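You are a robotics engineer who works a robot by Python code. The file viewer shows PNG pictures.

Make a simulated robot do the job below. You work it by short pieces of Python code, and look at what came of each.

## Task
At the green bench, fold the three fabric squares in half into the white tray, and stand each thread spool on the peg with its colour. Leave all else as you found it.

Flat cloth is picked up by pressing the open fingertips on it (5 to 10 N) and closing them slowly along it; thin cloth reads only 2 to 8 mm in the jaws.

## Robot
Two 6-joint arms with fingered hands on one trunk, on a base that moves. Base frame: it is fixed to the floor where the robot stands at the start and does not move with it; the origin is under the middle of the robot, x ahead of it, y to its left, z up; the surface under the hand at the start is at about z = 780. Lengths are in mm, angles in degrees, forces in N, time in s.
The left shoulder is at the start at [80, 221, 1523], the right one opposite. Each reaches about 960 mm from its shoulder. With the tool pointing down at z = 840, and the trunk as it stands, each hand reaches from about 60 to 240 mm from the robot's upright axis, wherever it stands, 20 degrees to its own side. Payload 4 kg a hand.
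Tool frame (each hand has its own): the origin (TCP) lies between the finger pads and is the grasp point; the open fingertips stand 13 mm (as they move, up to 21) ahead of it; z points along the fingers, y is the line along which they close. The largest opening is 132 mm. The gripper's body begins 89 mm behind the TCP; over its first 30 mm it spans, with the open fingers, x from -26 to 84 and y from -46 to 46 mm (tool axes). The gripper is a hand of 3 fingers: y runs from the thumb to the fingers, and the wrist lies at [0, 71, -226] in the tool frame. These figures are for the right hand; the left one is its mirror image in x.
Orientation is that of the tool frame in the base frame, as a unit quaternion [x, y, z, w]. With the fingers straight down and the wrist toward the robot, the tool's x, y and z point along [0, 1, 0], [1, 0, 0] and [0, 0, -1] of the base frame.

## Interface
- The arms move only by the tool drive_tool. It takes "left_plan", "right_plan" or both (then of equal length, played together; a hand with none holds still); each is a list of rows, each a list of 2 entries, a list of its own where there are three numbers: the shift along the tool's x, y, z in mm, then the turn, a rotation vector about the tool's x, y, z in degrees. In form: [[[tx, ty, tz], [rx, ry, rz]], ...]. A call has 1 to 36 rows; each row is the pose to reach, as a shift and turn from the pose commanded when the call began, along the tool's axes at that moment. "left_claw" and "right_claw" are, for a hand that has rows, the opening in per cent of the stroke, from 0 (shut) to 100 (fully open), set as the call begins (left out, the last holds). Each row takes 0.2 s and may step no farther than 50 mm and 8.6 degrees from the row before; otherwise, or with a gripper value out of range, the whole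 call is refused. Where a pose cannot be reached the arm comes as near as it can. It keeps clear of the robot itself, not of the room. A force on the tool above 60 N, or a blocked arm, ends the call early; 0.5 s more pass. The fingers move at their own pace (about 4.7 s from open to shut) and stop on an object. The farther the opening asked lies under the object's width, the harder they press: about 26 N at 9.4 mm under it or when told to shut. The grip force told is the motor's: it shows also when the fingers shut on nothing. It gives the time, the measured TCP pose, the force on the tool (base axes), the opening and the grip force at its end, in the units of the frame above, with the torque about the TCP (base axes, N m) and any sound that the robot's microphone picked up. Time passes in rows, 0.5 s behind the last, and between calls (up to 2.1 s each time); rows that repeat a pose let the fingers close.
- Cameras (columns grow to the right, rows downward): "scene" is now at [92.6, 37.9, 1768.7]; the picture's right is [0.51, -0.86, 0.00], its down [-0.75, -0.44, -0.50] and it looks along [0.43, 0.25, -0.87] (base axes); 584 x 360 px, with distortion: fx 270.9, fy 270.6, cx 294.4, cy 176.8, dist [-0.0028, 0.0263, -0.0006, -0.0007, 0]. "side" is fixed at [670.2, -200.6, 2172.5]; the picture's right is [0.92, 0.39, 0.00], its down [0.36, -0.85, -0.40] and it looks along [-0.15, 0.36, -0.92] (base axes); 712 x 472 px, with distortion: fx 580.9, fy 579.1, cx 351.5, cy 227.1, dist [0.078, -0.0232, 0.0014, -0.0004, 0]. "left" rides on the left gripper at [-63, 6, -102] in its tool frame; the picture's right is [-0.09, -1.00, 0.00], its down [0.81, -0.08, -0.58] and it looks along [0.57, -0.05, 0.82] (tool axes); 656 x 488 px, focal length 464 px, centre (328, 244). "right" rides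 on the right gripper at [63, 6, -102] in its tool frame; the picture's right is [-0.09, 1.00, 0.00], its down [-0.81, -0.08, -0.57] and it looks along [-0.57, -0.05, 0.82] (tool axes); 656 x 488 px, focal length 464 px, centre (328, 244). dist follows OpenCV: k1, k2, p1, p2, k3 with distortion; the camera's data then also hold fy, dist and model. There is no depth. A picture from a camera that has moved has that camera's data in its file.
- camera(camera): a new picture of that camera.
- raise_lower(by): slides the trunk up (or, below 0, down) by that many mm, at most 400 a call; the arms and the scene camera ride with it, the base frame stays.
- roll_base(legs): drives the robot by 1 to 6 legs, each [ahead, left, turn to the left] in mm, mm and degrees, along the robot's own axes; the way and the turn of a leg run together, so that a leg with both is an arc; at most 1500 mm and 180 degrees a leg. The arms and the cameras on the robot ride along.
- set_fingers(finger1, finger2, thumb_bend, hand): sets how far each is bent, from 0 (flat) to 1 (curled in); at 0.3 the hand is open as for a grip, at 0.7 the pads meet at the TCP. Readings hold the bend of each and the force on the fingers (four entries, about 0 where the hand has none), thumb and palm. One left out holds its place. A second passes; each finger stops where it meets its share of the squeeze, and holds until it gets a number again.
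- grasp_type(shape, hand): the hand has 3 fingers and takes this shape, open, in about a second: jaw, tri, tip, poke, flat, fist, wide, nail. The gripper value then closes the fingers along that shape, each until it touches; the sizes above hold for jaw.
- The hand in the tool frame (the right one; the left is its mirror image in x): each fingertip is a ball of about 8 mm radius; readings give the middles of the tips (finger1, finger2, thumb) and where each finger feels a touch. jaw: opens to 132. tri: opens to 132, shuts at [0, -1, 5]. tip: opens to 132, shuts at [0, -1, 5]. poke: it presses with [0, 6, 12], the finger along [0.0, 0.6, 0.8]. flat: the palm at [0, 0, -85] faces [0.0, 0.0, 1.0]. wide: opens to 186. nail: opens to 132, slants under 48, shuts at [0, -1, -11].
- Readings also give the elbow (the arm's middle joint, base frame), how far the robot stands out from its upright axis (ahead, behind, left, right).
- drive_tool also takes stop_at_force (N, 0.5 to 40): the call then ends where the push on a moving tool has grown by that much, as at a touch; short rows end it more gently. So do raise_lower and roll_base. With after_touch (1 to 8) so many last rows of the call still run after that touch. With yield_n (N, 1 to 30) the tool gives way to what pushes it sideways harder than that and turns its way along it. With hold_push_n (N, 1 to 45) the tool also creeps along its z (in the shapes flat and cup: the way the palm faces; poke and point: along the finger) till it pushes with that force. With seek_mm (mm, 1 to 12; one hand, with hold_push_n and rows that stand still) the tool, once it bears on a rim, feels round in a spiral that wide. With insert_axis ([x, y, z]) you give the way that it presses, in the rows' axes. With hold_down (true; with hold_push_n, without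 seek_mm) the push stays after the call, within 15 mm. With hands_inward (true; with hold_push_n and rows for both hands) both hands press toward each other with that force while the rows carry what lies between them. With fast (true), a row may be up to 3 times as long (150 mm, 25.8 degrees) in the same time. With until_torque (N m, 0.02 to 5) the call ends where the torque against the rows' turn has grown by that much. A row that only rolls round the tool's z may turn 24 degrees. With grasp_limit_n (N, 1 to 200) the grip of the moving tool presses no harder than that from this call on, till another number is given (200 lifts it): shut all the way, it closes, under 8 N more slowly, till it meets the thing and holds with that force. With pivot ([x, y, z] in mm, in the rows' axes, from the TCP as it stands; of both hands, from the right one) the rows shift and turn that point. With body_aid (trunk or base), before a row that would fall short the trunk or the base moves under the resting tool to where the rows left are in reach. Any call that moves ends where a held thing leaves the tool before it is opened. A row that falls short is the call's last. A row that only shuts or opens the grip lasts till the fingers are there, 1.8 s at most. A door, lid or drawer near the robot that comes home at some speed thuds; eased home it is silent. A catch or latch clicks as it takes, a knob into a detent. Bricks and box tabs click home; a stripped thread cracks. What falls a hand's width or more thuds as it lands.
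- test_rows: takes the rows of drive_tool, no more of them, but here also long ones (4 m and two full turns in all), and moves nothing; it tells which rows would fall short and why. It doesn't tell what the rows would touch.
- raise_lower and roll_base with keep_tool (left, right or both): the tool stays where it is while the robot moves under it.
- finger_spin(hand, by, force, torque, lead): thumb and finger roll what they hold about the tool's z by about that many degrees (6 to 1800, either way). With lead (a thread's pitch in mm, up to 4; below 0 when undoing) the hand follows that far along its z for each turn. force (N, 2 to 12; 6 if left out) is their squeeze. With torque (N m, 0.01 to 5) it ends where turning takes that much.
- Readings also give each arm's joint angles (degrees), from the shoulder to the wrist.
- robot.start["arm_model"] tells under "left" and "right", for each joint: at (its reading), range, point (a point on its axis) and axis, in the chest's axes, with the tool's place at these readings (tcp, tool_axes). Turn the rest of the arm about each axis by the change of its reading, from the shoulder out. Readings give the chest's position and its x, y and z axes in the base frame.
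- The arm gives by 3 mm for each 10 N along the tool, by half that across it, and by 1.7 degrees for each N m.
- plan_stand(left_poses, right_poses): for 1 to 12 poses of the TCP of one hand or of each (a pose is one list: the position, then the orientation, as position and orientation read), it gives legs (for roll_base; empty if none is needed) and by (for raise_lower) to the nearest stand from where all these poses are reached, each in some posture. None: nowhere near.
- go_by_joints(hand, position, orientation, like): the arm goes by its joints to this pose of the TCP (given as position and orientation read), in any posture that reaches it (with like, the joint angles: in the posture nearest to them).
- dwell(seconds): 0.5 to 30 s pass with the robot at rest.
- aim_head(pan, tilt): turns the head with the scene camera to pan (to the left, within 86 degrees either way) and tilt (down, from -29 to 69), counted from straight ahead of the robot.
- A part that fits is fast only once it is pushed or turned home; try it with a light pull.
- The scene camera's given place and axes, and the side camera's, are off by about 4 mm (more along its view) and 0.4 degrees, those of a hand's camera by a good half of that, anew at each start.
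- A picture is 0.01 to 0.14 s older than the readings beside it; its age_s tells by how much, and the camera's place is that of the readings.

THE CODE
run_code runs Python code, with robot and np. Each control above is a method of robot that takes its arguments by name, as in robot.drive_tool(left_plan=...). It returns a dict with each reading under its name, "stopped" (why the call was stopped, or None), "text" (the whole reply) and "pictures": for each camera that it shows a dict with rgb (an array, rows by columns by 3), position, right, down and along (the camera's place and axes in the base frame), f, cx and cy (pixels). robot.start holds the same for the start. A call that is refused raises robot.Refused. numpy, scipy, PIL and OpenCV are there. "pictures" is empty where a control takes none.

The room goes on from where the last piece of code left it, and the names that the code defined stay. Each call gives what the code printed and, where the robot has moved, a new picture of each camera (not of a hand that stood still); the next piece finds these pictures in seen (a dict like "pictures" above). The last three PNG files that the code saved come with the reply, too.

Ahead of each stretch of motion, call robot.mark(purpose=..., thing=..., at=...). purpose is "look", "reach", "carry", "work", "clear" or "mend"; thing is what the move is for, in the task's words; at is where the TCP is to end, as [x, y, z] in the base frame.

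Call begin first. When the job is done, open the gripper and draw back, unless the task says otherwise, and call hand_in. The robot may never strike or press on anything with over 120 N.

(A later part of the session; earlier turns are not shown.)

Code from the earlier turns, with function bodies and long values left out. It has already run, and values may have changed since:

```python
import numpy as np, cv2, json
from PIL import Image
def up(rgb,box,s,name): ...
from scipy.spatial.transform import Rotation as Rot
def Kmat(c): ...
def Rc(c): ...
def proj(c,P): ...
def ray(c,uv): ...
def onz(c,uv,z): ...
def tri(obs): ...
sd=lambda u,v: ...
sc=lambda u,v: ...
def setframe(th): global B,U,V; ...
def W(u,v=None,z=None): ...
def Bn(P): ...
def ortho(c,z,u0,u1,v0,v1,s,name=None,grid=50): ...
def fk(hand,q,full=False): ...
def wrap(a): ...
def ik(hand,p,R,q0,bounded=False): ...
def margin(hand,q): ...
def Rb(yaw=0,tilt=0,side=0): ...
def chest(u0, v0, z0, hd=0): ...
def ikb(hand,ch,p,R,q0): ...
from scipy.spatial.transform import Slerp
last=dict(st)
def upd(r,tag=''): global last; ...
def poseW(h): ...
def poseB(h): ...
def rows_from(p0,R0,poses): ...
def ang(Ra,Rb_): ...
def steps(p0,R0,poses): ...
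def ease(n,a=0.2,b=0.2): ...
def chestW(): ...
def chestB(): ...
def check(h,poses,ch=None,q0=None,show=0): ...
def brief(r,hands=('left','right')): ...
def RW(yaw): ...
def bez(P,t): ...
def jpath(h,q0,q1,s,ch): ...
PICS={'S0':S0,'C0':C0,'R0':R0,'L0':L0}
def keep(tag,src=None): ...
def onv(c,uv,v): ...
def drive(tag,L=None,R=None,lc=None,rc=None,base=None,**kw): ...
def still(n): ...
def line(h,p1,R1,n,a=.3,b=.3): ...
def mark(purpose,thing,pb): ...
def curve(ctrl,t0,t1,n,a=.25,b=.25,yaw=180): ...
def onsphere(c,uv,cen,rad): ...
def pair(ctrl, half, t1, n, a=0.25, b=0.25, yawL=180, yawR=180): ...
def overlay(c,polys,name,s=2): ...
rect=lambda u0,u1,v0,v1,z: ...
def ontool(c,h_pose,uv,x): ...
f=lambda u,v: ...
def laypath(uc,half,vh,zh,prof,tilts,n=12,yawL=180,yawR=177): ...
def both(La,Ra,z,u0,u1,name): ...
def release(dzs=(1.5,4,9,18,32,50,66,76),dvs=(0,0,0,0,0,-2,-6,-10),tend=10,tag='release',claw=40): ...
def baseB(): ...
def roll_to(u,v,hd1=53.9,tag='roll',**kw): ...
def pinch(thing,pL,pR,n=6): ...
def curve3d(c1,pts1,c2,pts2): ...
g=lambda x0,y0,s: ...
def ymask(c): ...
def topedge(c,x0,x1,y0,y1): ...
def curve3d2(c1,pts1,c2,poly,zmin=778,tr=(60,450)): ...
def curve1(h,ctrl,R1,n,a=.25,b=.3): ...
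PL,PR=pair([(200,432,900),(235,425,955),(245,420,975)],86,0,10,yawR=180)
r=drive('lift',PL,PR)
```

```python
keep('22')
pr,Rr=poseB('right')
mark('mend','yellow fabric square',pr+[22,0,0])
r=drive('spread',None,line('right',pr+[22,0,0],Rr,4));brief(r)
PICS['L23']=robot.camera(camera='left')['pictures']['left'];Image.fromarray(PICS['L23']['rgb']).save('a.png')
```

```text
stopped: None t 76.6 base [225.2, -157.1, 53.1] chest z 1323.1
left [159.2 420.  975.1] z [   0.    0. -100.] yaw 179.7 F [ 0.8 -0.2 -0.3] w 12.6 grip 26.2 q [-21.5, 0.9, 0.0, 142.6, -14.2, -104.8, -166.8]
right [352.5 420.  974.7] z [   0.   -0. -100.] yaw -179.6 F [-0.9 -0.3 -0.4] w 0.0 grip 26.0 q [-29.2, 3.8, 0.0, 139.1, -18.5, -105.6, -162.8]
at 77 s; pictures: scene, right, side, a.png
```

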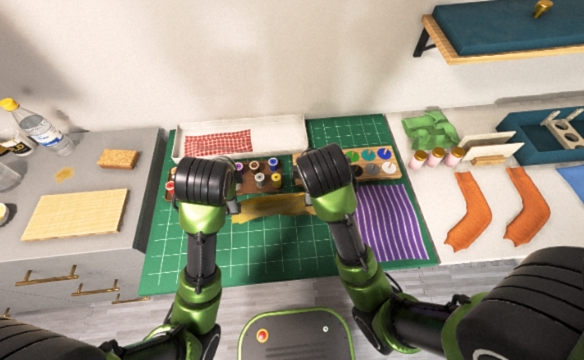

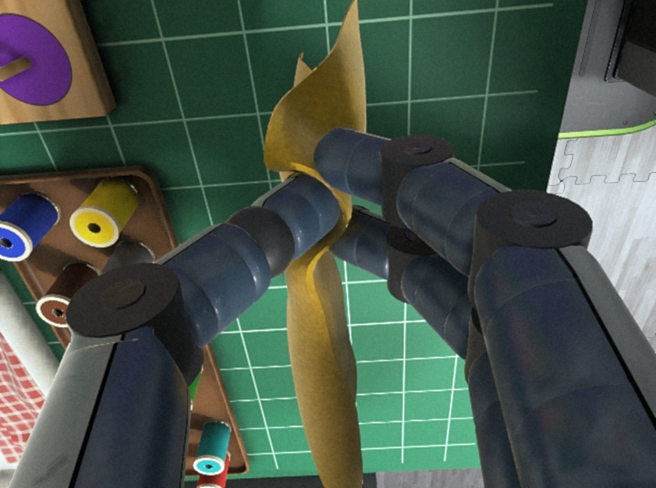

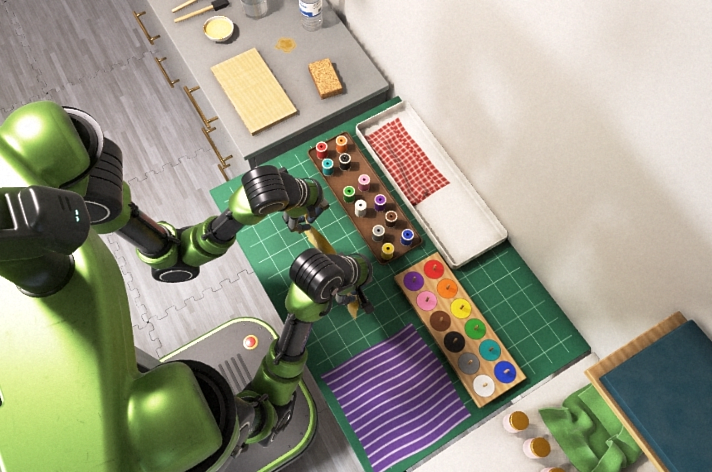

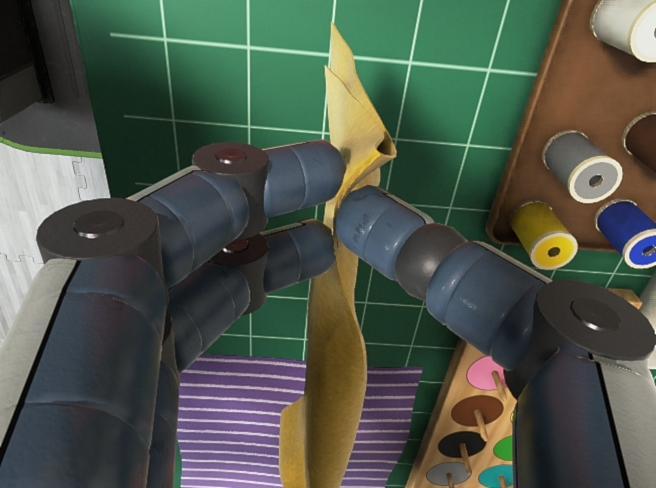

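```python
keep('23');La,Ra,Sa,Ca=[PICS[k+'23'] for k in 'LRSC']
pl,_=poseB('left');pr,_=poseB('right')
for nm,c,uv,p,rads in [('NR',Ra,(357,-3),pr,(90,100,110,120,130)),('FR',Ra,(301,53),pr,(120,130,140,150,160)),('L1',La,(327,66),pl,(110,120,130,140)),('L2',La,(333,22),pl,(110,120,130,140))]:
  for rad in rads:
    P=onsphere(c,uv,p,rad);print(rad,nm,P,'side',proj(Sa,W(P-[6,0,0])),'R',proj(Ra,W(P)),'L',proj(La,W(P)),'C',proj(Ca,W(P)))
up(Sa['rgb'],(290,210,380,330),9,'a.png');up(Ca['rgb'],(215,175,335,240),10,'b.png')
a=Image.fromarray(Ra['rgb'][0:270,240:400]).resize((640,1080),Image.BICUBIC);b=Image.fromarray(La['rgb'][0:270,280:440]).resize((640,1080),Image.BICUBIC)
Image.fromarray(np.hstack([np.array(a),np.array(b)])).save('c.png')
```

```text
90 NR [392.8 406.8 895.3] side [[355.1 319.7]] R [[357.  -3.]] L [[279.2 442.5]] C [[324.8 212.6]]
100 NR [391.3 406.3 883.6] side [[354.5 320.6]] R [[357.  -3.]] L [[279.8 425.9]] C [[323.9 214.6]]
110 NR [389.9 405.7 872.2] side [[353.9 321.4]] R [[357.  -3.]] L [[280.4 410.6]] C [[323.  216.5]]
120 NR [388.5 405.2 861.2] side [[353.4 322.2]] R [[357.  -3.]] L [[281.  396.5]] C [[322.2 218.3]]
130 NR [387.1 404.7 850.3] side [[352.9 323. ]] R [[357.  -3.]] L [[281.5 383.3]] C [[321.4 220. ]]
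120 FR [367.6 431.1 856.2] side [[358.3 309.4]] R [[301.  53.]] L [[318.1 374.6]] C [[313.5 211.3]]
130 FR [365.3 431.9 845.9] side [[358.  309.6]] R [[301.  53.]] L [[319.6 361.6]] C [[312.5 212.6]]
140 FR [363.1 432.6 835.7] side [[357.8 309.8]] R [[301.  53.]] L [[320.9 349.1]] C [[311.5 213.9]]
150 FR [360.9 433.3 825.5] side [[357.5 310. ]] R [[301.  53.]] L [[322.2 337.2]] C [[310.6 215.1]]
160 FR [358.7 434.  815.4] side [[357.2 310.2]] R [[301.  53.]] L [[323.5 325.9]] C [[309.7 216.3]]
110 L1 [148.9 418.5 865.6] side [[307.1 236.1]] R [[354.8 382.5]] L [[327.  66.]] C [[236.5 220.7]]
120 L1 [151.5 418.8 855.4] side [[308.  238.4]] R [[353.5 368.5]] L [[327.  66.]] C [[238.1 222. ]]
130 L1 [154.  419.  845.2] side [[308.9 240.8]] R [[352.4 355.1]] L [[327.  66.]] C [[239.6 223.2]]
140 L1 [156.6 419.2 835.1] side [[309.7 243.1]] R [[351.3 342.4]] L [[327.  66.]] C [[241.1 224.4]]
110 L2 [130.5 419.4 868.9] side [[303.6 229.4]] R [[355.1 402.9]] L [[333.  22.]] C [[229.6 220.6]]
120 L2 [132.3 419.7 858.2] side [[304.4 231.6]] R [[353.8 388.9]] L [[333.  22.]] C [[231.  221.9]]
130 L2 [134.1 420.  847.6] side [[305.2 233.8]] R [[352.7 375.7]] L [[333.  22.]] C [[232.4 223.2]]
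140 L2 [135.8 420.2 837.1] side [[305.9 235.9]] R [[351.6 363.2]] L [[333.  22.]] C [[233.7 224.5]]
at 77 s; pictures: a.png, b.png, c.png
```

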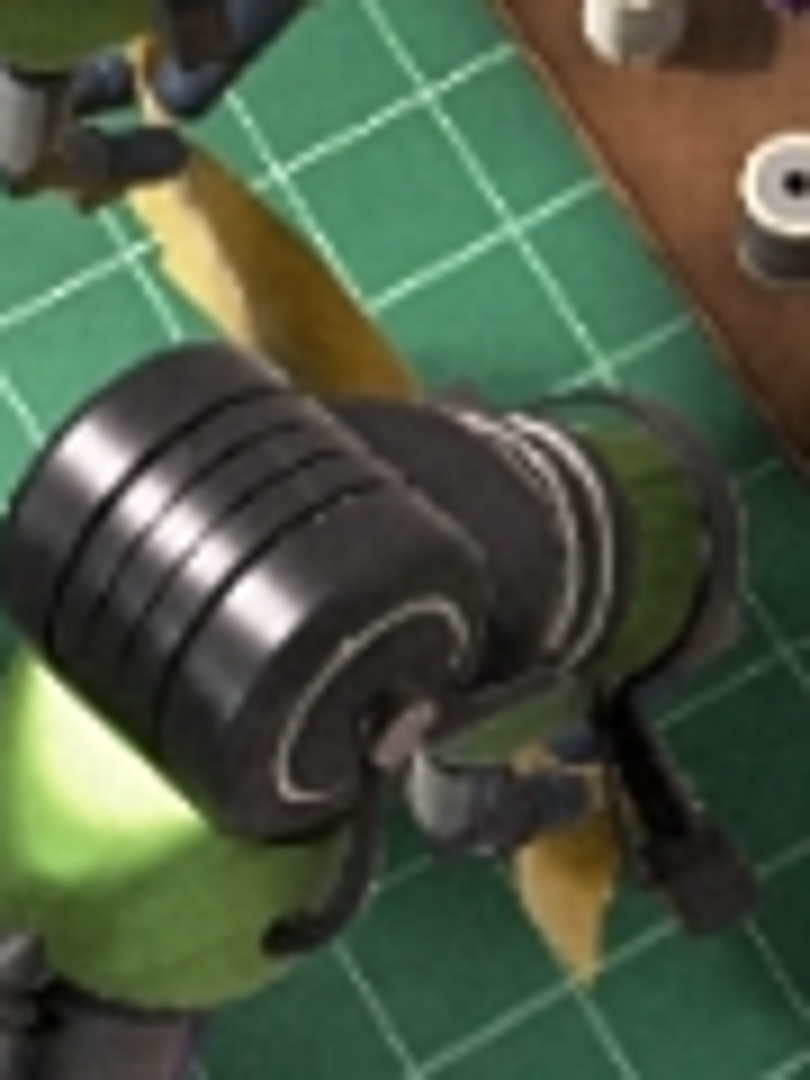

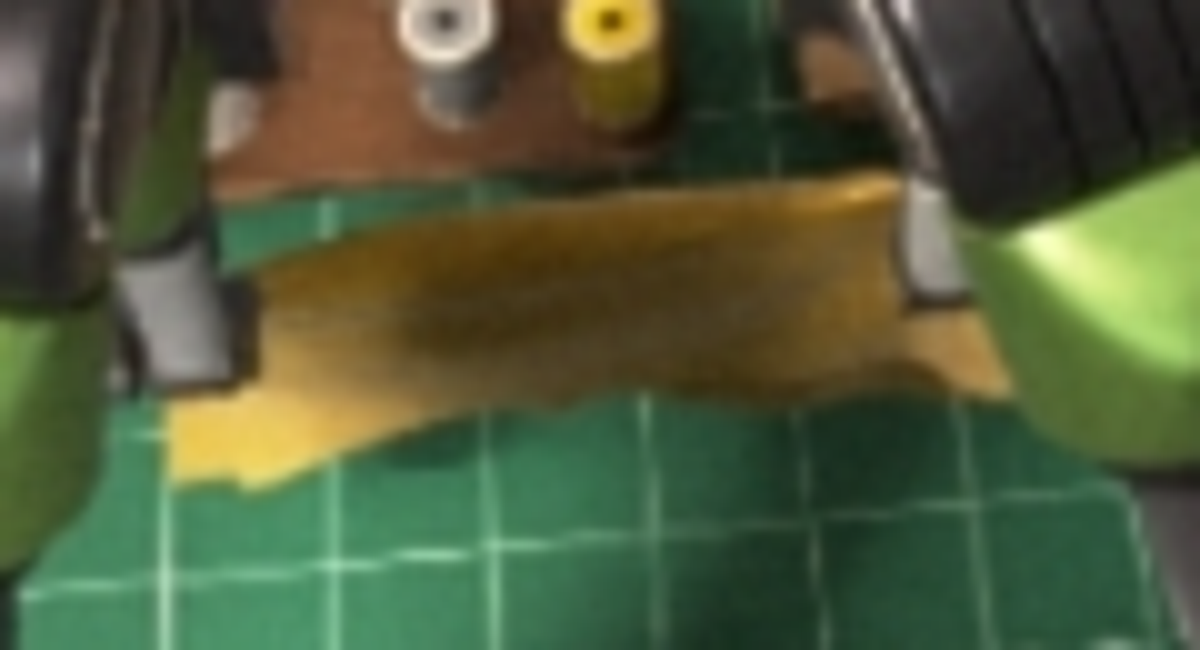

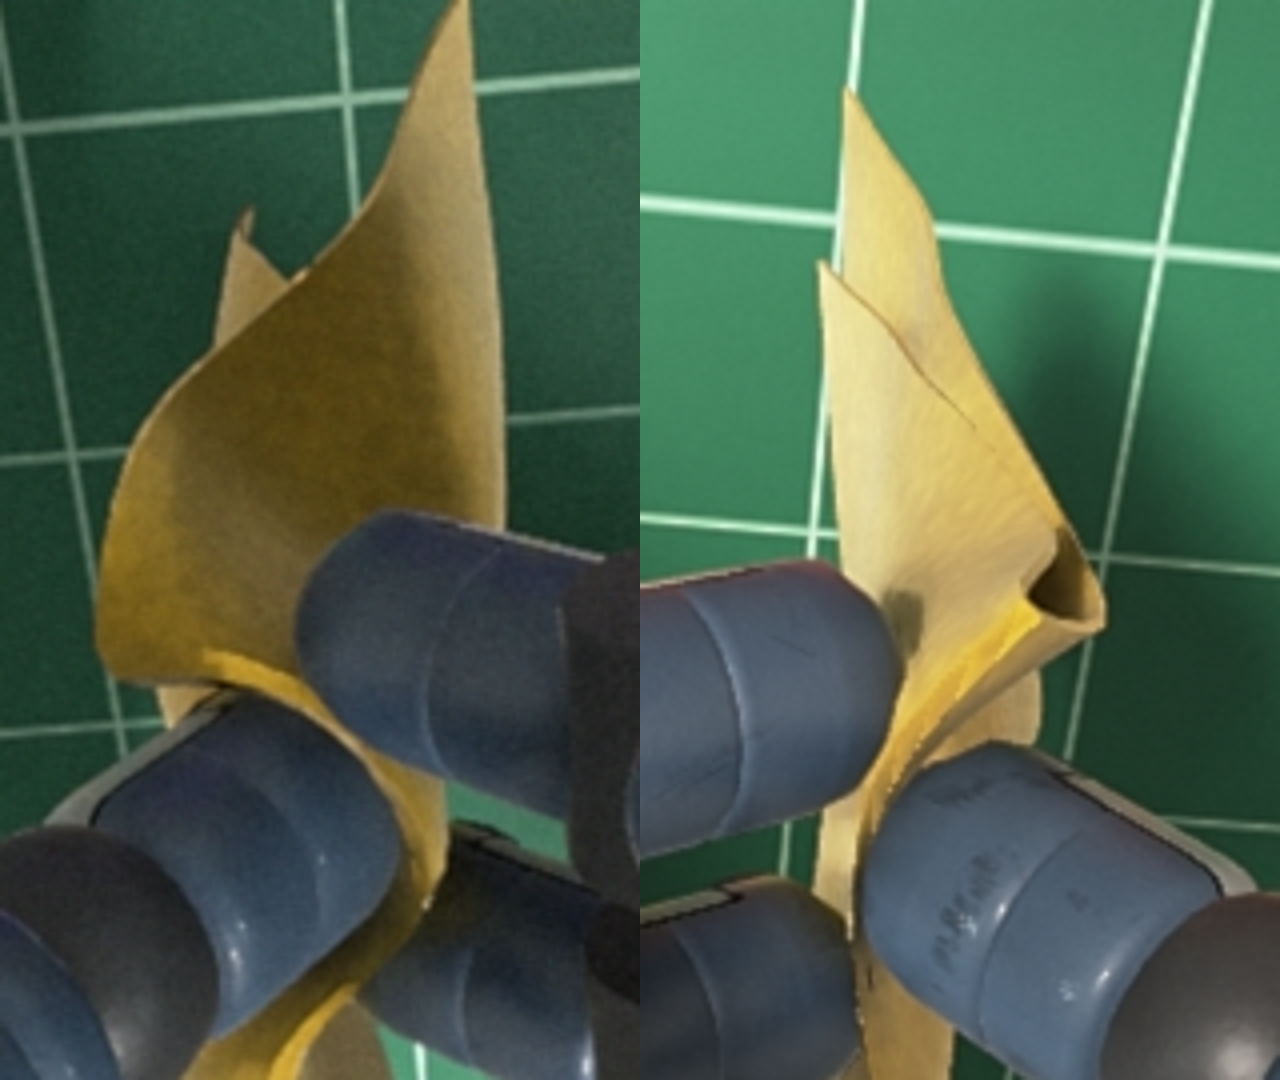

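```python
PR=curve1('right',[(365,418,935),(372,400,910),(375,368,888)],Rb(180,-8),8)
PL=curve1('left',[(175,420,960),(187,405,945),(191,385,932)],Rb(180,-4),8)
print(check('left',PL)[:2],check('right',PR)[:2],[round(np.linalg.norm(a[0]-b[0]),1) for a,b in zip(PL,PR)])
mark('mend','yellow fabric square',PR[-1][0])
r=drive('tent1',PL,PR);brief(r)
```

```text
(np.float64(5.4), np.float64(0.0)) (np.float64(9.2), np.float64(0.0)) [np.float64(192.3), np.float64(190.6), np.float64(189.4), np.float64(188.9), np.float64(188.9), np.float64(189.2), np.float64(189.6), np.float64(189.9)]
stopped: None t 78.6 base [225.2, -157.1, 53.1] chest z 1323.1
left [190.9 385.5 932.3] z [   0.   -7. -100.] yaw 180.0 F [0.7 0.4 0.5] w 12.6 grip 26.1 q [-29.0, -4.4, 0.0, 139.7, -17.1, -102.5, -159.3]
right [374.8 368.5 887.6] z [ -0. -14. -99.] yaw -179.9 F [-0.4  0.5  0.1] w 0.0 grip 26.1 q [-27.0, -9.6, 0.0, 136.4, -13.8, -97.1, -158.9]
at 79 s; pictures: scene, right, left, side
```

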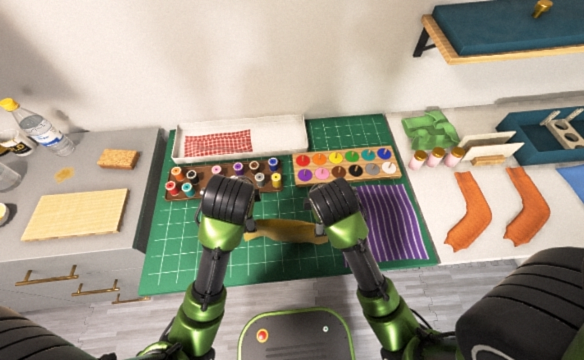

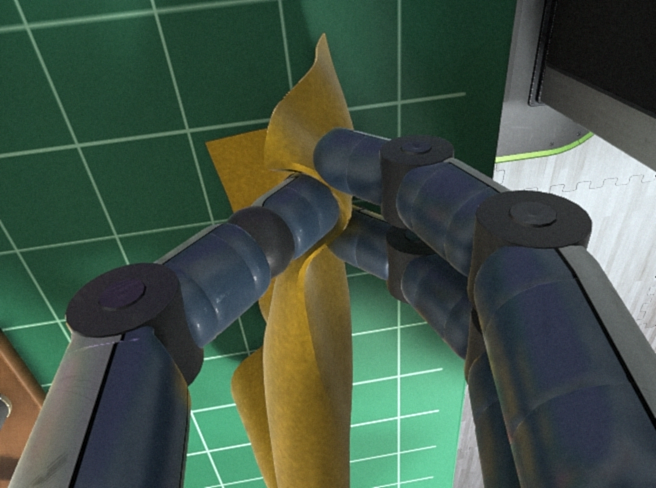

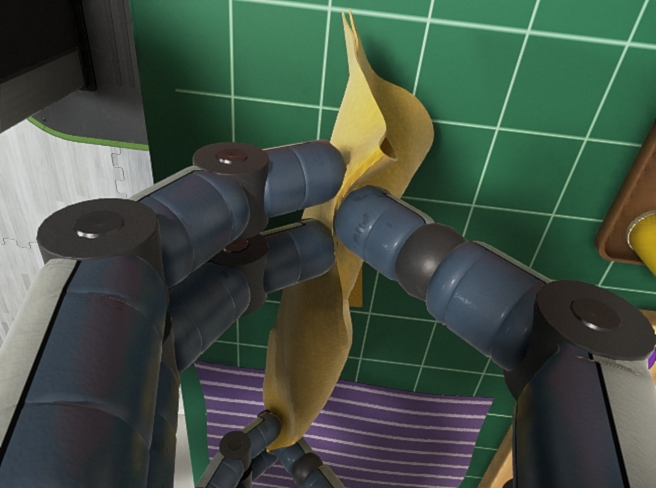

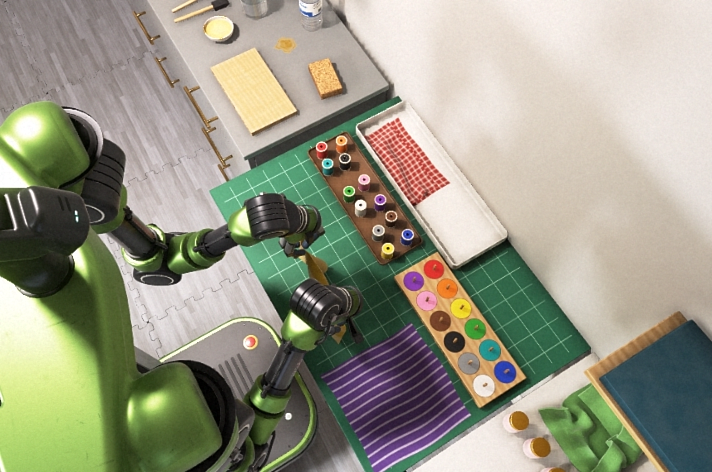

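```python
keep('24')
A=pair([(283,420,945),(283,490,955),(283,505,942)],95.5,5,8,.25,.3,yawR=180)
def cont(PP,ctrl,R1,n,a=.25,b=.3):
    p0,R0=PP[-1];c=[p0]+[np.array(k,float) for k in ctrl]
    ts=np.linspace(0,1,400);P=np.array([bez(c,t) for t in ts]);d=np.r_[0,np.cumsum(np.linalg.norm(np.diff(P,axis=0),axis=1))];d/=d[-1]
    sl=Slerp([0,1],Rot.from_matrix([R0,R1]))
    return PP+[(bez(c,np.interp(s,d,ts)),sl(min(s,1)).as_matrix()) for s in ease(n,a,b)]
PL=cont(A[0],[(187.5,485,905),(187.5,400,850),(187.5,342,803)],Rb(180,18),14)
PR=cont(A[1],[(378.5,485,905),(378.5,400,850),(378.5,342,803)],Rb(180,18),14)
print(check('left',PL)[:2],check('right',PR)[:2],[round(np.linalg.norm(a[0]-b[0]),1) for a,b in zip(PL,PR)])
for p,R in PR: print(p)
mark('mend','yellow fabric square',PR[-1][0])
r=drive('laybench',PL,PR);brief(r)
```

```text
(np.float64(7.6), np.float64(0.0)) (np.float64(6.3), np.float64(0.0)) [np.float64(190.1), np.float64(190.2), np.float64(190.3), np.float64(190.5), np.float64(190.8), np.float64(190.9), np.float64(191.0), np.float64(191.0), np.float64(191.0), np.float64(191.0), np.float64(191.0), np.float64(191.0), np.float64(191.0), np.float64(191.0), np.float64(191.0), np.float64(191.0), np.float64(191.0), np.float64(191.0), np.float64(191.0), np.float64(191.0), np.float64(191.0), np.float64(191.0)]
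[375.3 375.2 894.6]
[376.2 390.9 908.9]
[377.  410.6 922.9]
[377.7 432.  934.2]
[378.1 454.8 942.5]
[378.4 478.6 946.8]
[378.5 497.2 945.7]
[378.5 505.  942. ]
[378.5 502.1 937.2]
[378.5 495.5 928.3]
[378.5 484.2 916.1]
[378.5 470.2 903. ]
[378.5 455.6 890.6]
[378.5 440.7 878.6]
[378.5 425.5 866.8]
[378.5 410.3 855.2]
[378.5 394.9 843.7]
[378.5 379.6 832.2]
[378.5 364.9 821. ]
[378.5 353.6 812.3]
[378.5 346.  806.2]
[378.5 342.  803. ]
stopped: None t 84.3 base [225.2, -157.1, 53.1] chest z 1323.1
left [188.1 341.3 802.7] z [  0.  31. -95.] yaw -179.7 F [-0.1  0.1 -0.3] w 10.8 grip 26.3 q [-48.9, -32.3, 0.0, 130.2, -47.2, -61.7, -121.0]
right [378.9 341.3 803.7] z [  1.  31. -95.] yaw 179.9 F [0.1 0.4 0.4] w 0.0 grip 25.6 q [-45.5, -33.6, 0.0, 131.1, -44.9, -58.6, -124.6]
at 84 s; pictures: scene, right, left, side
```

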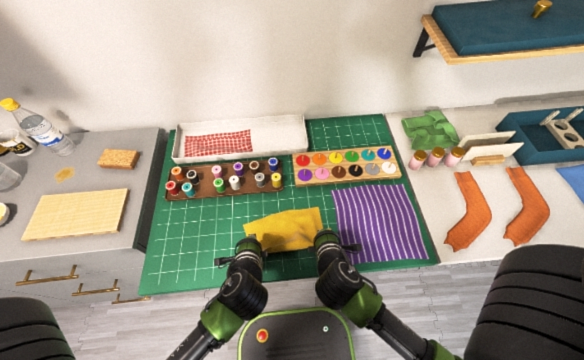

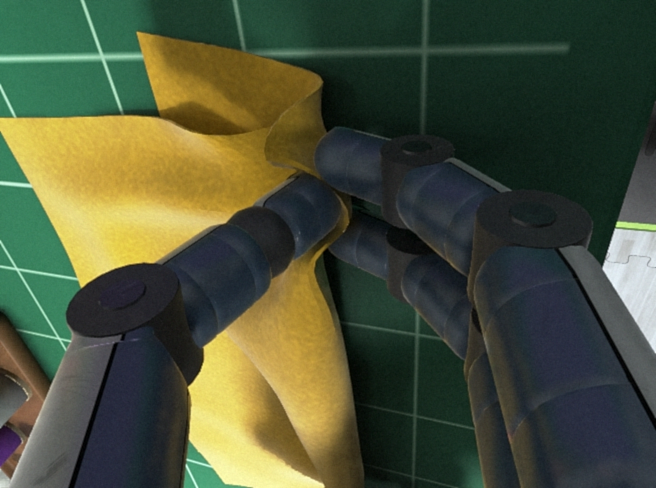

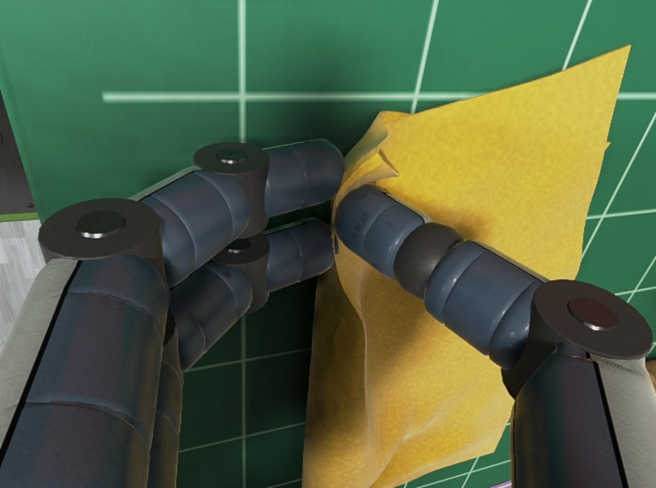

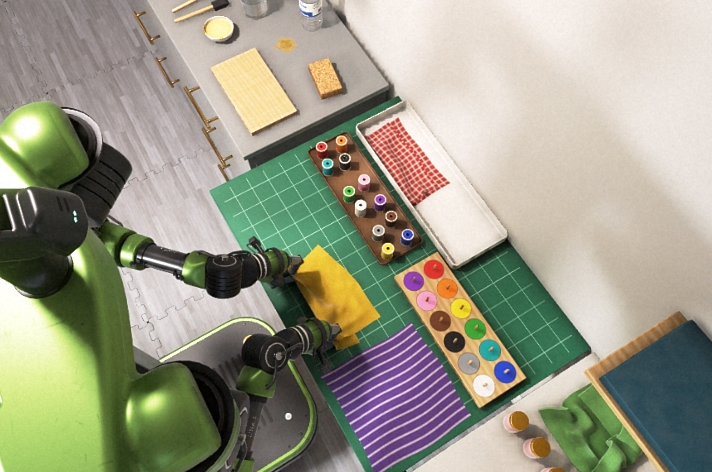

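```python
keep('25')
pr,Rr=poseB('right')
PR=[(pr+[0,dv,dz],Rb(180,t)) for dz,dv,t in [(1,0,18),(3,0,17),(7,0,15),(14,1,12),(24,3,8),(34,6,4),(41,8,1),(44,9,0)]]
mark('mend','yellow fabric square',PR[-1][0])
r=drive('letgo',None,PR,None,40);brief(r)
```

```text
stopped: None t 86.3 base [225.2, -157.1, 53.1] chest z 1323.1
left [188.  341.9 802.5] z [  0.  31. -95.] yaw -179.7 F [-0.3  0.7 -0.6] w 10.8 grip 26.0 q [-48.8, -32.2, 0.0, 130.1, -47.1, -61.6, -121.1]
right [379.2 350.  847.7] z [   0.    1. -100.] yaw 179.8 F [ 0.1 -0.  -1. ] w 52.8 grip 0.1 q [-31.9, -21.2, 0.0, 136.7, -20.2, -80.2, -151.3]
at 86 s; pictures: scene, right, side
```

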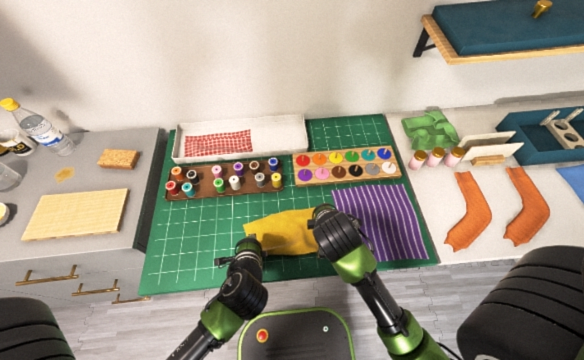

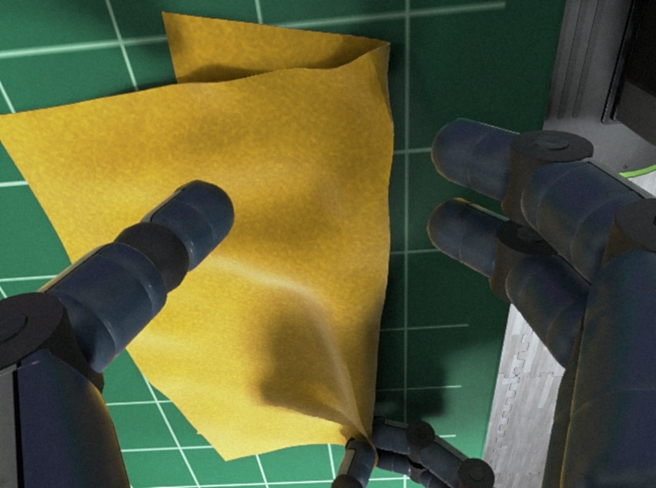

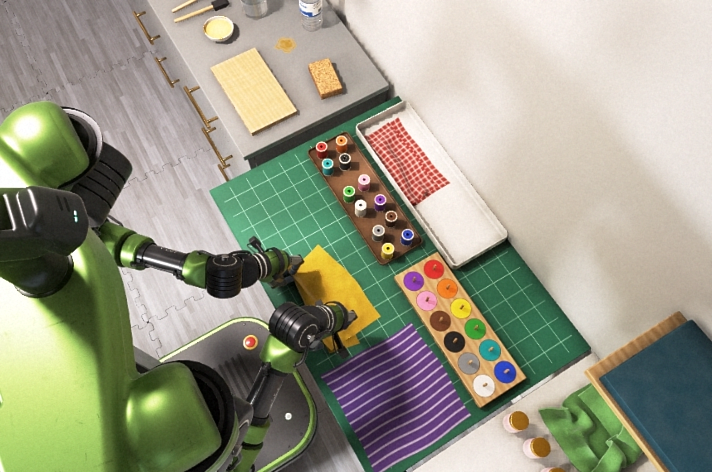

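```python
keep('26');Ra=PICS['R26']
ortho(Ra,784,130,450,280,500,4,'a.png',grid=25);ortho(PICS['S26'],784,130,450,280,500,4,'b.png',grid=25);
```

```text
at 86 s; pictures: a.png, b.png
```

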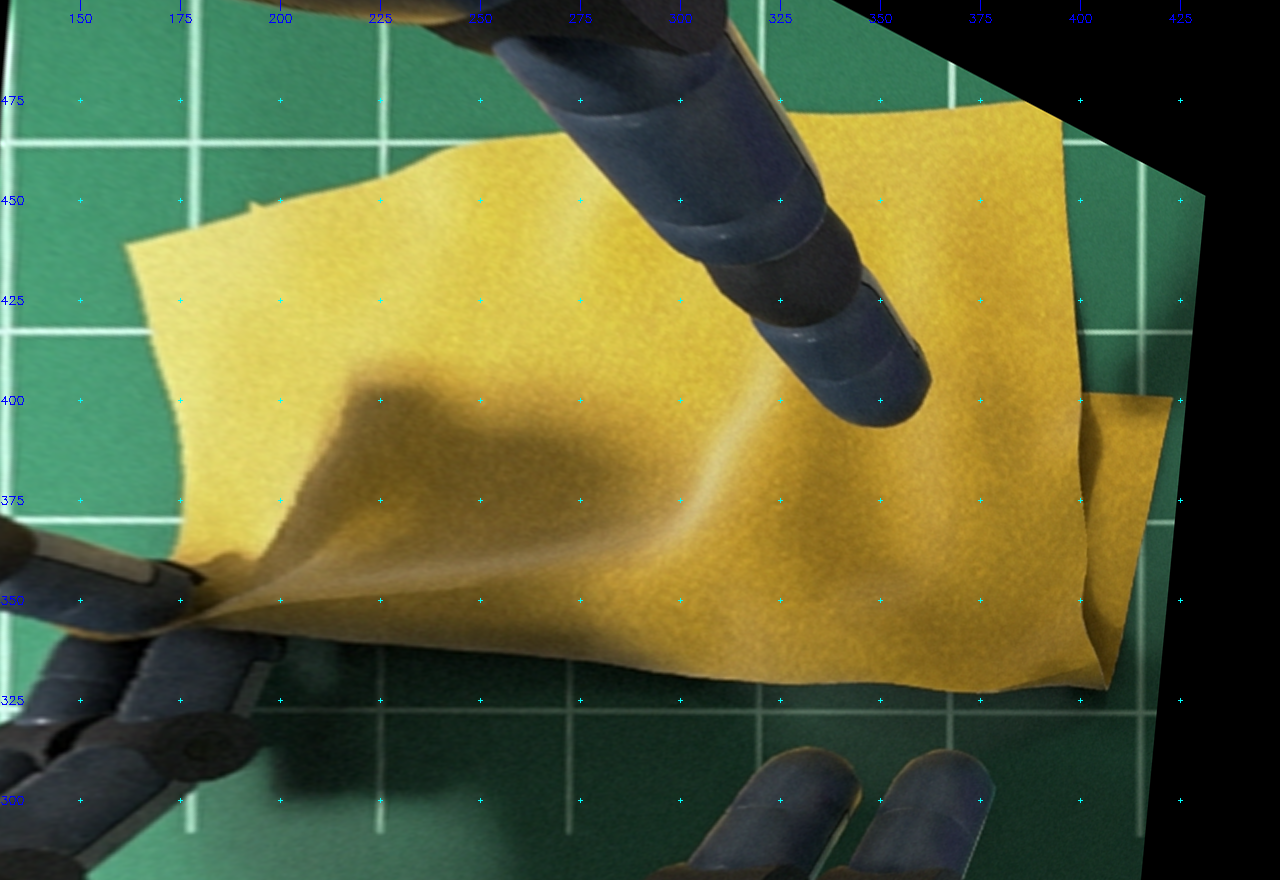

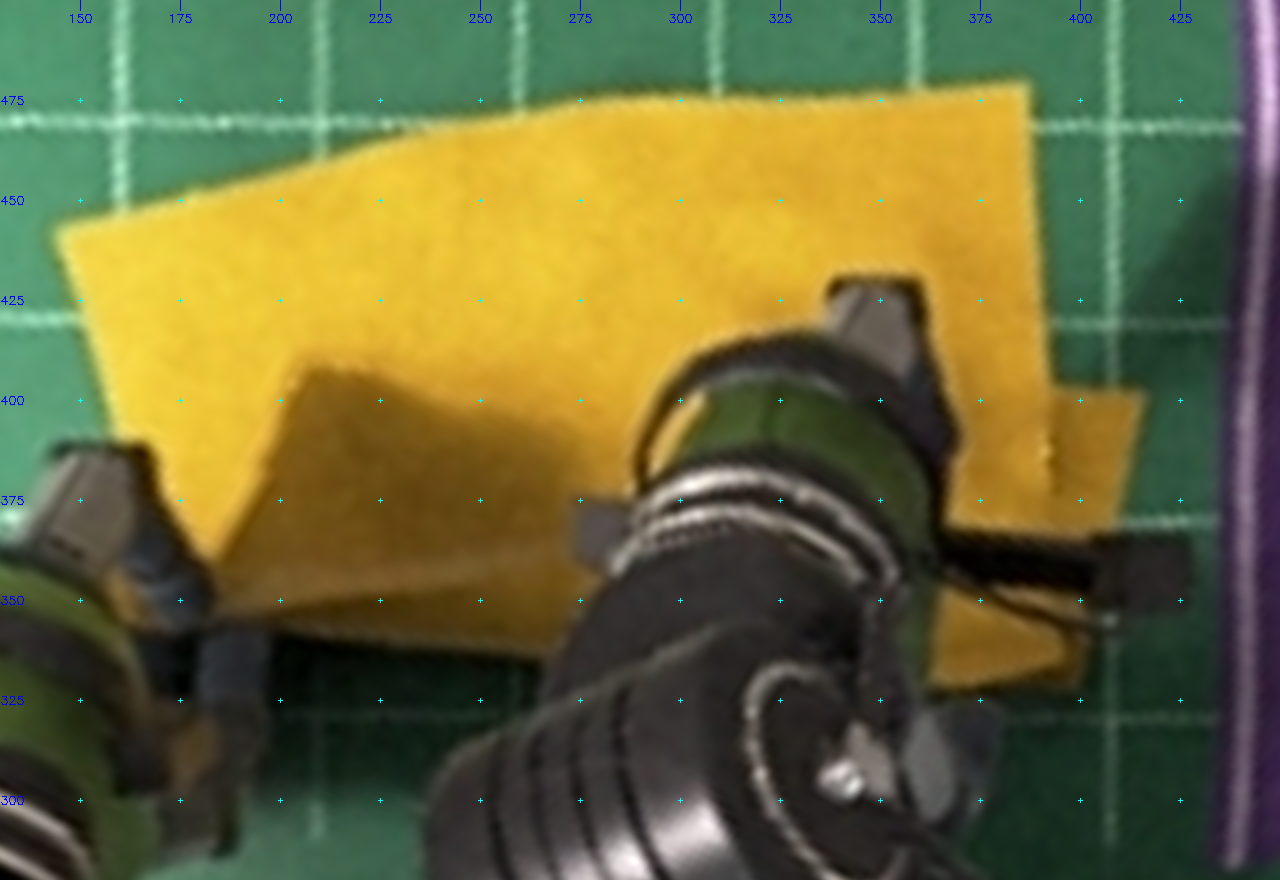

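```python
PR=curve1('right',[(372,420,850),(368,440,835),(368,440,797.5)],Rb(182,-.5),7,.25,.45)
print(check('right',PR)[:2])
mark('mend','yellow fabric square',PR[-1][0])
r=drive('down',None,PR,None,33);brief(r)
if not r['stopped']:
    r=upd(robot.drive_tool(right_plan=still(4),hold_push_n=8),'press');brief(r);print(Bn(r['right_ft_torque'])*100)
    if not r['stopped'] and r['right_force'][2]>4:
        r=upd(robot.drive_tool(right_plan=still(4),right_claw=0,hold_push_n=8),'pinch');brief(r);print(r['right_fingertips'])
```

```text
(np.float64(11.9), np.float64(0.0))
stopped: None t 88.2 base [225.2, -157.1, 53.1] chest z 1323.2
left [188.  342.  802.4] z [  0.  31. -95.] yaw -179.7 F [-0.5  0.6 -0.6] w 10.8 grip 26.3 q [-48.8, -32.2, 0.0, 130.1, -47.1, -61.6, -121.1]
right [367.5 440.  796.9] z [  -1.   -1. -100.] yaw -178.1 F [0.5 0.1 0.3] w 43.5 grip 0.1 q [-24.0, -9.3, 0.0, 118.5, -13.8, -72.4, -158.5]
stopped: None t 89.3 base [225.2, -157.2, 53.1] chest z 1323.1
left [188.  341.5 802.3] z [  0.  31. -95.] yaw -179.7 F [-0.6  0.5 -0.6] w 10.8 grip 25.5 q [-48.8, -32.2, 0.0, 130.1, -47.1, -61.6, -121.0]
right [367.1 440.4 794.3] z [  -1.   -1. -100.] yaw -178.0 F [ 1.8 -1.6  8.9] w 44.4 grip 0.0 q [-24.0, -9.2, 0.0, 118.0, -13.9, -71.9, -158.3]
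[-19.4  -0.5   4. ]
stopped: None t 93.5 base [225.2, -157.1, 53.1] chest z 1323.1
left [187.7 341.4 802.6] z [  0.  31. -95.] yaw -179.7 F [-0.2  0.7 -0.8] w 10.8 grip 25.7 q [-48.8, -32.2, 0.0, 130.1, -47.1, -61.6, -121.1]
right [366.9 440.1 792.8] z [  -1.   -1. -100.] yaw -178.1 F [-1.4 -2.   7.9] w 7.2 grip 26.3 q [-24.0, -9.4, 0.0, 117.8, -13.9, -71.6, -158.2]
[[12.5, 16.1, 4.3], [-13.0, 15.3, 2.7], [0.0, 3.2, 0.1]]
at 94 s; pictures: scene, right, side
```

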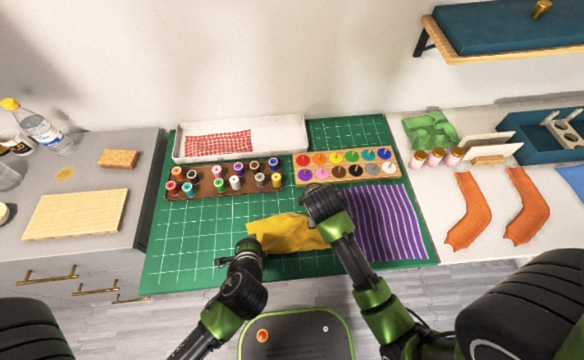

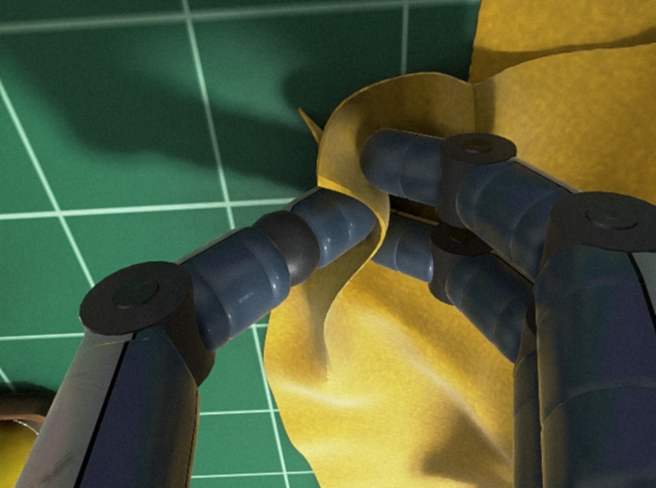

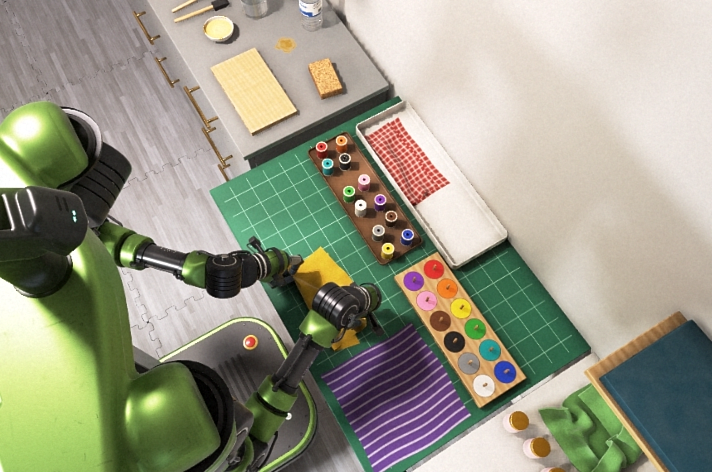

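```python
keep('27')
pl,Rl=poseB('left');pr,Rr=poseB('right')
AL=curve1('left',[(170,335,860),(142,315,915),(138,305,922)],Rb(180,2),10,.25,.3)
AR=curve1('right',[(362,425,900),(335,340,1010),(325,305,1005)],Rb(180,2),10,.25,.3)
print(check('left',AL)[:2],check('right',AR,show=1)[:2],[round(np.linalg.norm(a[0]-b[0]),1) for a,b in zip(AL,AR)])
r=robot.test_rows(left_plan=rows_from(pl,Rl,AL),right_plan=rows_from(pr,Rr,AR));print(r['text'])
```

```text
[366.3 438.2 804.3] [ -24.6   -8.6    0.   119.   -14.3  -73.6 -158.2] 0.0
[364.5 432.6 828.6] [ -25.4   -8.4    0.   122.8  -14.8  -77.7 -158.3] 0.0
[361.2 422.3 859.9] [ -27.    -7.9    0.   127.9  -15.8  -83.2 -158.2] 0.0
[357.1 409.2 890.3] [ -29.1   -7.2    0.   132.8  -17.2  -88.8 -157.9] 0.0
[352.2 393.7 919.3] [ -31.7   -6.3    0.   137.6  -19.2  -94.6 -157.6] 0.0
[346.6 375.9 946.9] [ -35.    -5.     0.   142.   -21.7 -100.5 -157.3] 0.0
[340.2 355.5 972.4] [ -39.    -3.4    0.   146.2  -25.1 -106.5 -157.1] 0.0
[333.4 333.1 993.6] [ -43.9   -1.9    0.   149.7  -29.4 -112.2 -156.9] 0.0
[ 327.9  315.  1003.8] [ -48.2   -1.3    0.   151.8  -33.1 -115.4 -156.3] 0.0
[ 325.  305. 1005.] [ -50.7   -1.7    0.   152.6  -35.  -116.3 -155.4] 0.0
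(np.float64(-6.2), np.float64(0.0)) (np.float64(-5.6), np.float64(0.0)) [np.float64(205.0), np.float64(205.3), np.float64(205.4), np.float64(205.5), np.float64(205.8), np.float64(206.5), np.float64(207.3), np.float64(207.7), np.float64(206.6), np.float64(204.6)]
left hand would fall short: row 7, 8, 9, 10 (row 7: joint 3 at its end (1 is at the shoulder); short by 13.0 mm and 1.0 degrees; the last pose is in reach with the trunk moved by 50.0 mm; with body_aid the robot looks for a place from which the rows are in reach)
right hand would fall short: row 8, 9, 10 (row 8: joint 3 at its end (1 is at the shoulder); short by 31.0 mm and 0.0 degrees; the last pose is in reach with the trunk moved by 100.0 mm; with body_aid the robot looks for a place from which the rows are in reach)
left fingertips at the last pose, as now bent (base frame): [[279.0, 168.0, 919.0], [298.0, 153.0, 919.0], [297.0, 173.0, 923.0]]
right fingertips at the last pose, as now bent (base frame): [[443.0, 35.0, 996.0], [424.0, 49.0, 997.0], [441.0, 52.0, 1000.0]]
at 94 s; pictures: scene, side
```

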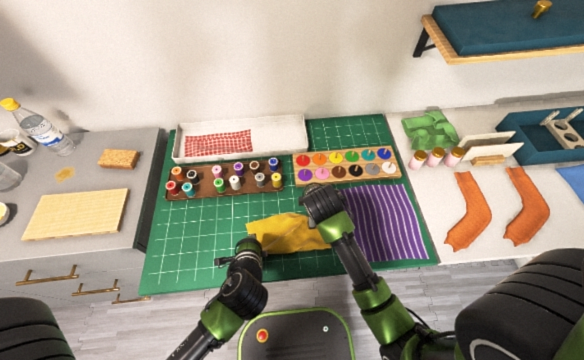

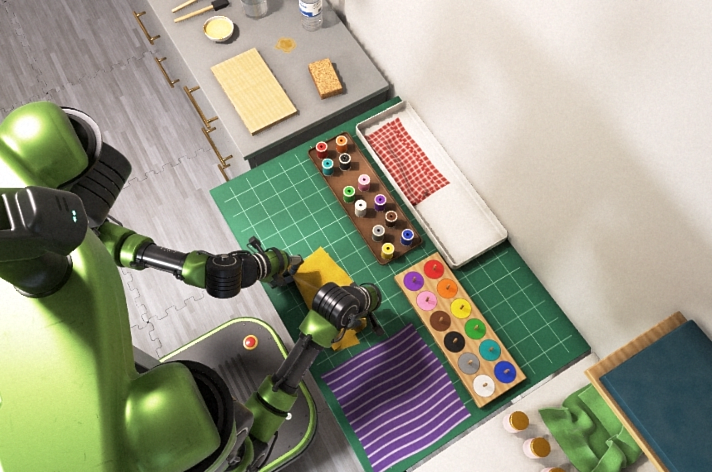

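```python
mark('mend','yellow fabric square',pr+[0,0,80])
r=upd(robot.raise_lower(by=80),'trunk');brief(r)
if not r['stopped']:
    pl,Rl=poseB('left');pr,Rr=poseB('right')
    AL=curve1('left',[(170,335,905),(142,315,925),(138,305,926)],Rb(180,0),8,.25,.3)
    AR=curve1('right',[(360,415,950),(335,340,1012),(325,305,1008)],Rb(180,0),8,.25,.3)
    cl,cr=check('left',AL)[:2],check('right',AR)[:2];print(cl,cr,[round(np.linalg.norm(a[0]-b[0]),1) for a,b in zip(AL,AR)])
    t=robot.test_rows(left_plan=rows_from(pl,Rl,AL),right_plan=rows_from(pr,Rr,AR));print(t['text'])
    if 'every row' in t['text']:
        mark('mend','yellow fabric square',AR[-1][0])
        r=drive('hang2',AL,AR);brief(r)
```

```text
stopped: None t 95.0 base [225.2, -157.1, 53.1] chest z 1403.7
left [187.8 342.5 882. ] z [  0.  31. -95.] yaw -179.7 F [-0.4  0.8 -0.7] w 10.8 grip 25.6 q [-48.6, -32.2, 0.0, 129.9, -47.1, -61.5, -121.1]
right [367.1 440.4 868.2] z [  -1.   -1. -100.] yaw -178.1 F [-0.1  0.3 -0.5] w 6.6 grip 25.9 q [-24.0, -9.5, 0.0, 117.2, -14.0, -70.8, -158.0]
(np.float64(4.5), np.float64(0.0)) (np.float64(1.5), np.float64(0.0)) [np.float64(204.5), np.float64(204.0), np.float64(203.8), np.float64(204.1), np.float64(204.9), np.float64(205.8), np.float64(205.5), np.float64(204.2)]
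every row is in reach
left fingertips at the last pose, as now bent (base frame): [[278.0, 167.0, 924.0], [297.0, 153.0, 924.0], [296.0, 172.0, 927.0]]
right fingertips at the last pose, as now bent (base frame): [[443.0, 35.0, 1004.0], [424.0, 50.0, 1005.0], [440.0, 52.0, 1008.0]]
stopped: None t 97.4 base [225.2, -157.1, 53.1] chest z 1403.5
left [138.4 304.5 926.8] z [  -0.   -0. -100.] yaw -179.9 F [ 0.8  0.1 -0.3] w 10.8 grip 26.0 q [-29.9, -31.8, 0.0, 142.9, -19.7, -76.0, -150.9]
right [ 325.3  304.7 1008.2] z [   0.    1. -100.] yaw 180.0 F [-0.7  0.5 -0.5] w 6.6 grip 25.9 q [-49.8, -13.8, 0.0, 146.3, -30.1, -101.8, -145.2]
at 97 s; pictures: scene, right, left, side
```

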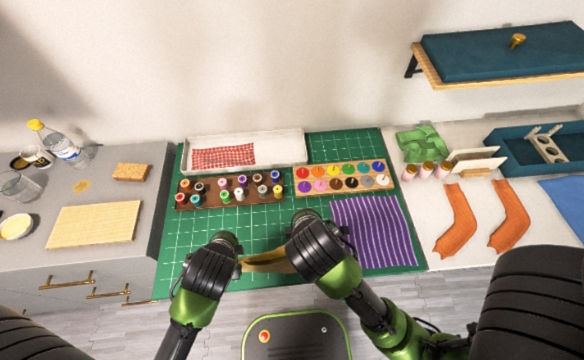

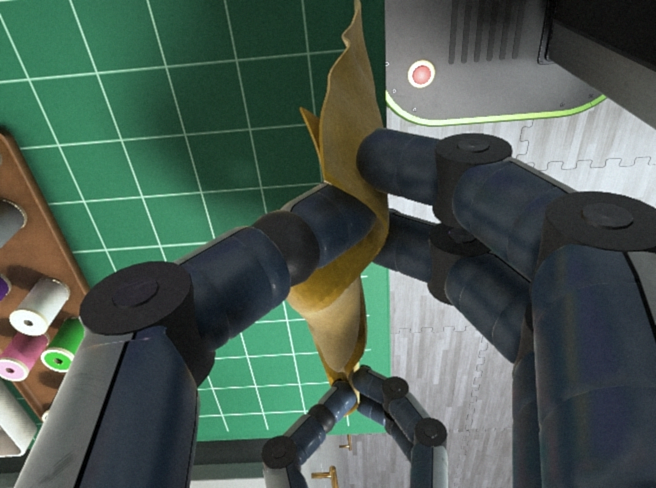

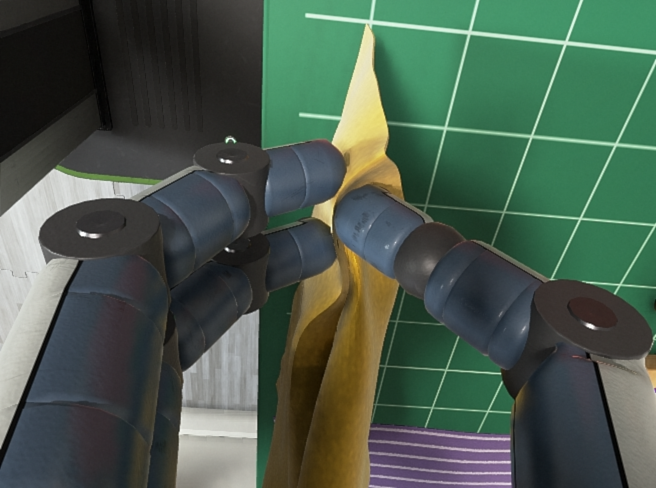

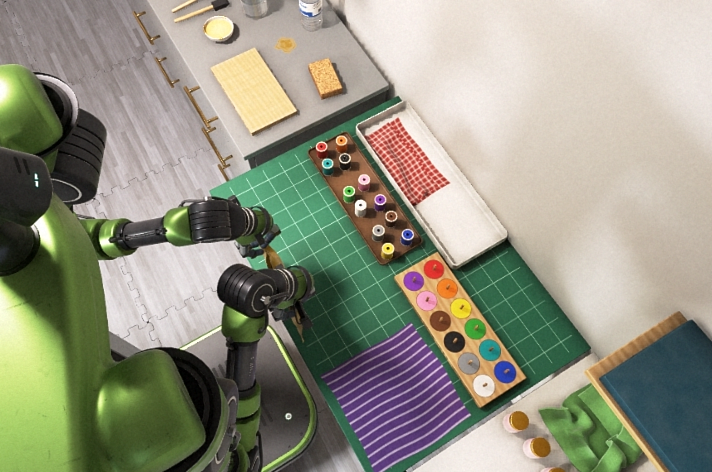

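```python
keep('28')
pl,Rl=poseB('left');pr,Rr=poseB('right')
n=15;s=ease(n,.2,.25)
cR=[pr,np.array([325,345,985.]),np.array([325,450,880.]),np.array([326,497,815.])]
PR=[(bez(cR,t),Rb(180,-10*t)) for t in s]
PL=[]
for (p,R),t in zip(PR,s):
    k=np.clip((p[1]-305)/135,0,1);k2=np.clip((1008-p[2])/140,0,1)
    f=lambda x:x*(1.25-.25*x**3) if x<1 else 1
    PL.append((np.array([140,pl[1]+(412-pl[1])*f(k),pl[2]+(806-pl[2])*f(k2)]),Rb(180,0)))
for a,b in zip(PL,PR): print(a[0],b[0],round(np.linalg.norm(a[0]-b[0]),1))
print(check('left',PL)[:2],check('right',PR)[:2])
```

```text
[140.  307.4 925. ] [ 325.3  307.9 1006.3] 202.4
[140.  314.6 919.7] [ 325.3  315.1 1001.4] 202.5
[140.  326.6 909.9] [325.2 327.2 992.3] 202.7
[140.  340.9 897. ] [325.2 341.7 980.3] 203.1
[140.  356.2 882.1] [325.1 357.5 966.3] 203.4
[140.  371.7 865.8] [325.1 374.4 950.7] 203.7
[140.  386.4 849.1] [325.2 391.9 933.7] 203.7
[140.  399.  833.1] [325.2 409.6 915.8] 203.1
[140.  408.1 819.2] [325.3 427.3 897.4] 202.0
[140.  412.  809.3] [325.4 444.4 878.7] 200.6
[140. 412. 806.] [325.5 460.7 860.2] 199.3
[140. 412. 806.] [325.7 475.8 842.4] 199.6
[140. 412. 806.] [325.8 486.9 828.4] 201.6
[140. 412. 806.] [325.9 493.7 819.5] 203.6
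[140. 412. 806.] [326. 497. 815.] 204.7
(np.float64(4.9), np.float64(0.0)) (np.float64(2.0), np.float64(0.0))
at 97 s; pictures: none, as the robot has not moved
```

```python
mark('mend','yellow fabric square',PR[-1][0])
r=drive('layflat',PL,PR);brief(r)
```

```text
stopped: None t 101.1 base [225.2, -157.1, 53.1] chest z 1403.5
left [139.6 412.7 805.6] z [  -0.   -0. -100.] yaw -179.9 F [0.9 0.3 0.6] w 10.8 grip 26.2 q [-18.4, -17.8, 0.0, 113.6, -14.4, -58.2, -157.7]
right [325.9 496.1 814.6] z [ -0. -18. -98.] yaw -179.9 F [-0.1  0.   0.2] w 6.6 grip 26.0 q [-24.7, 5.3, 0.0, 93.8, -12.4, -71.7, -154.9]
at 101 s; pictures: scene, right, left, side
```

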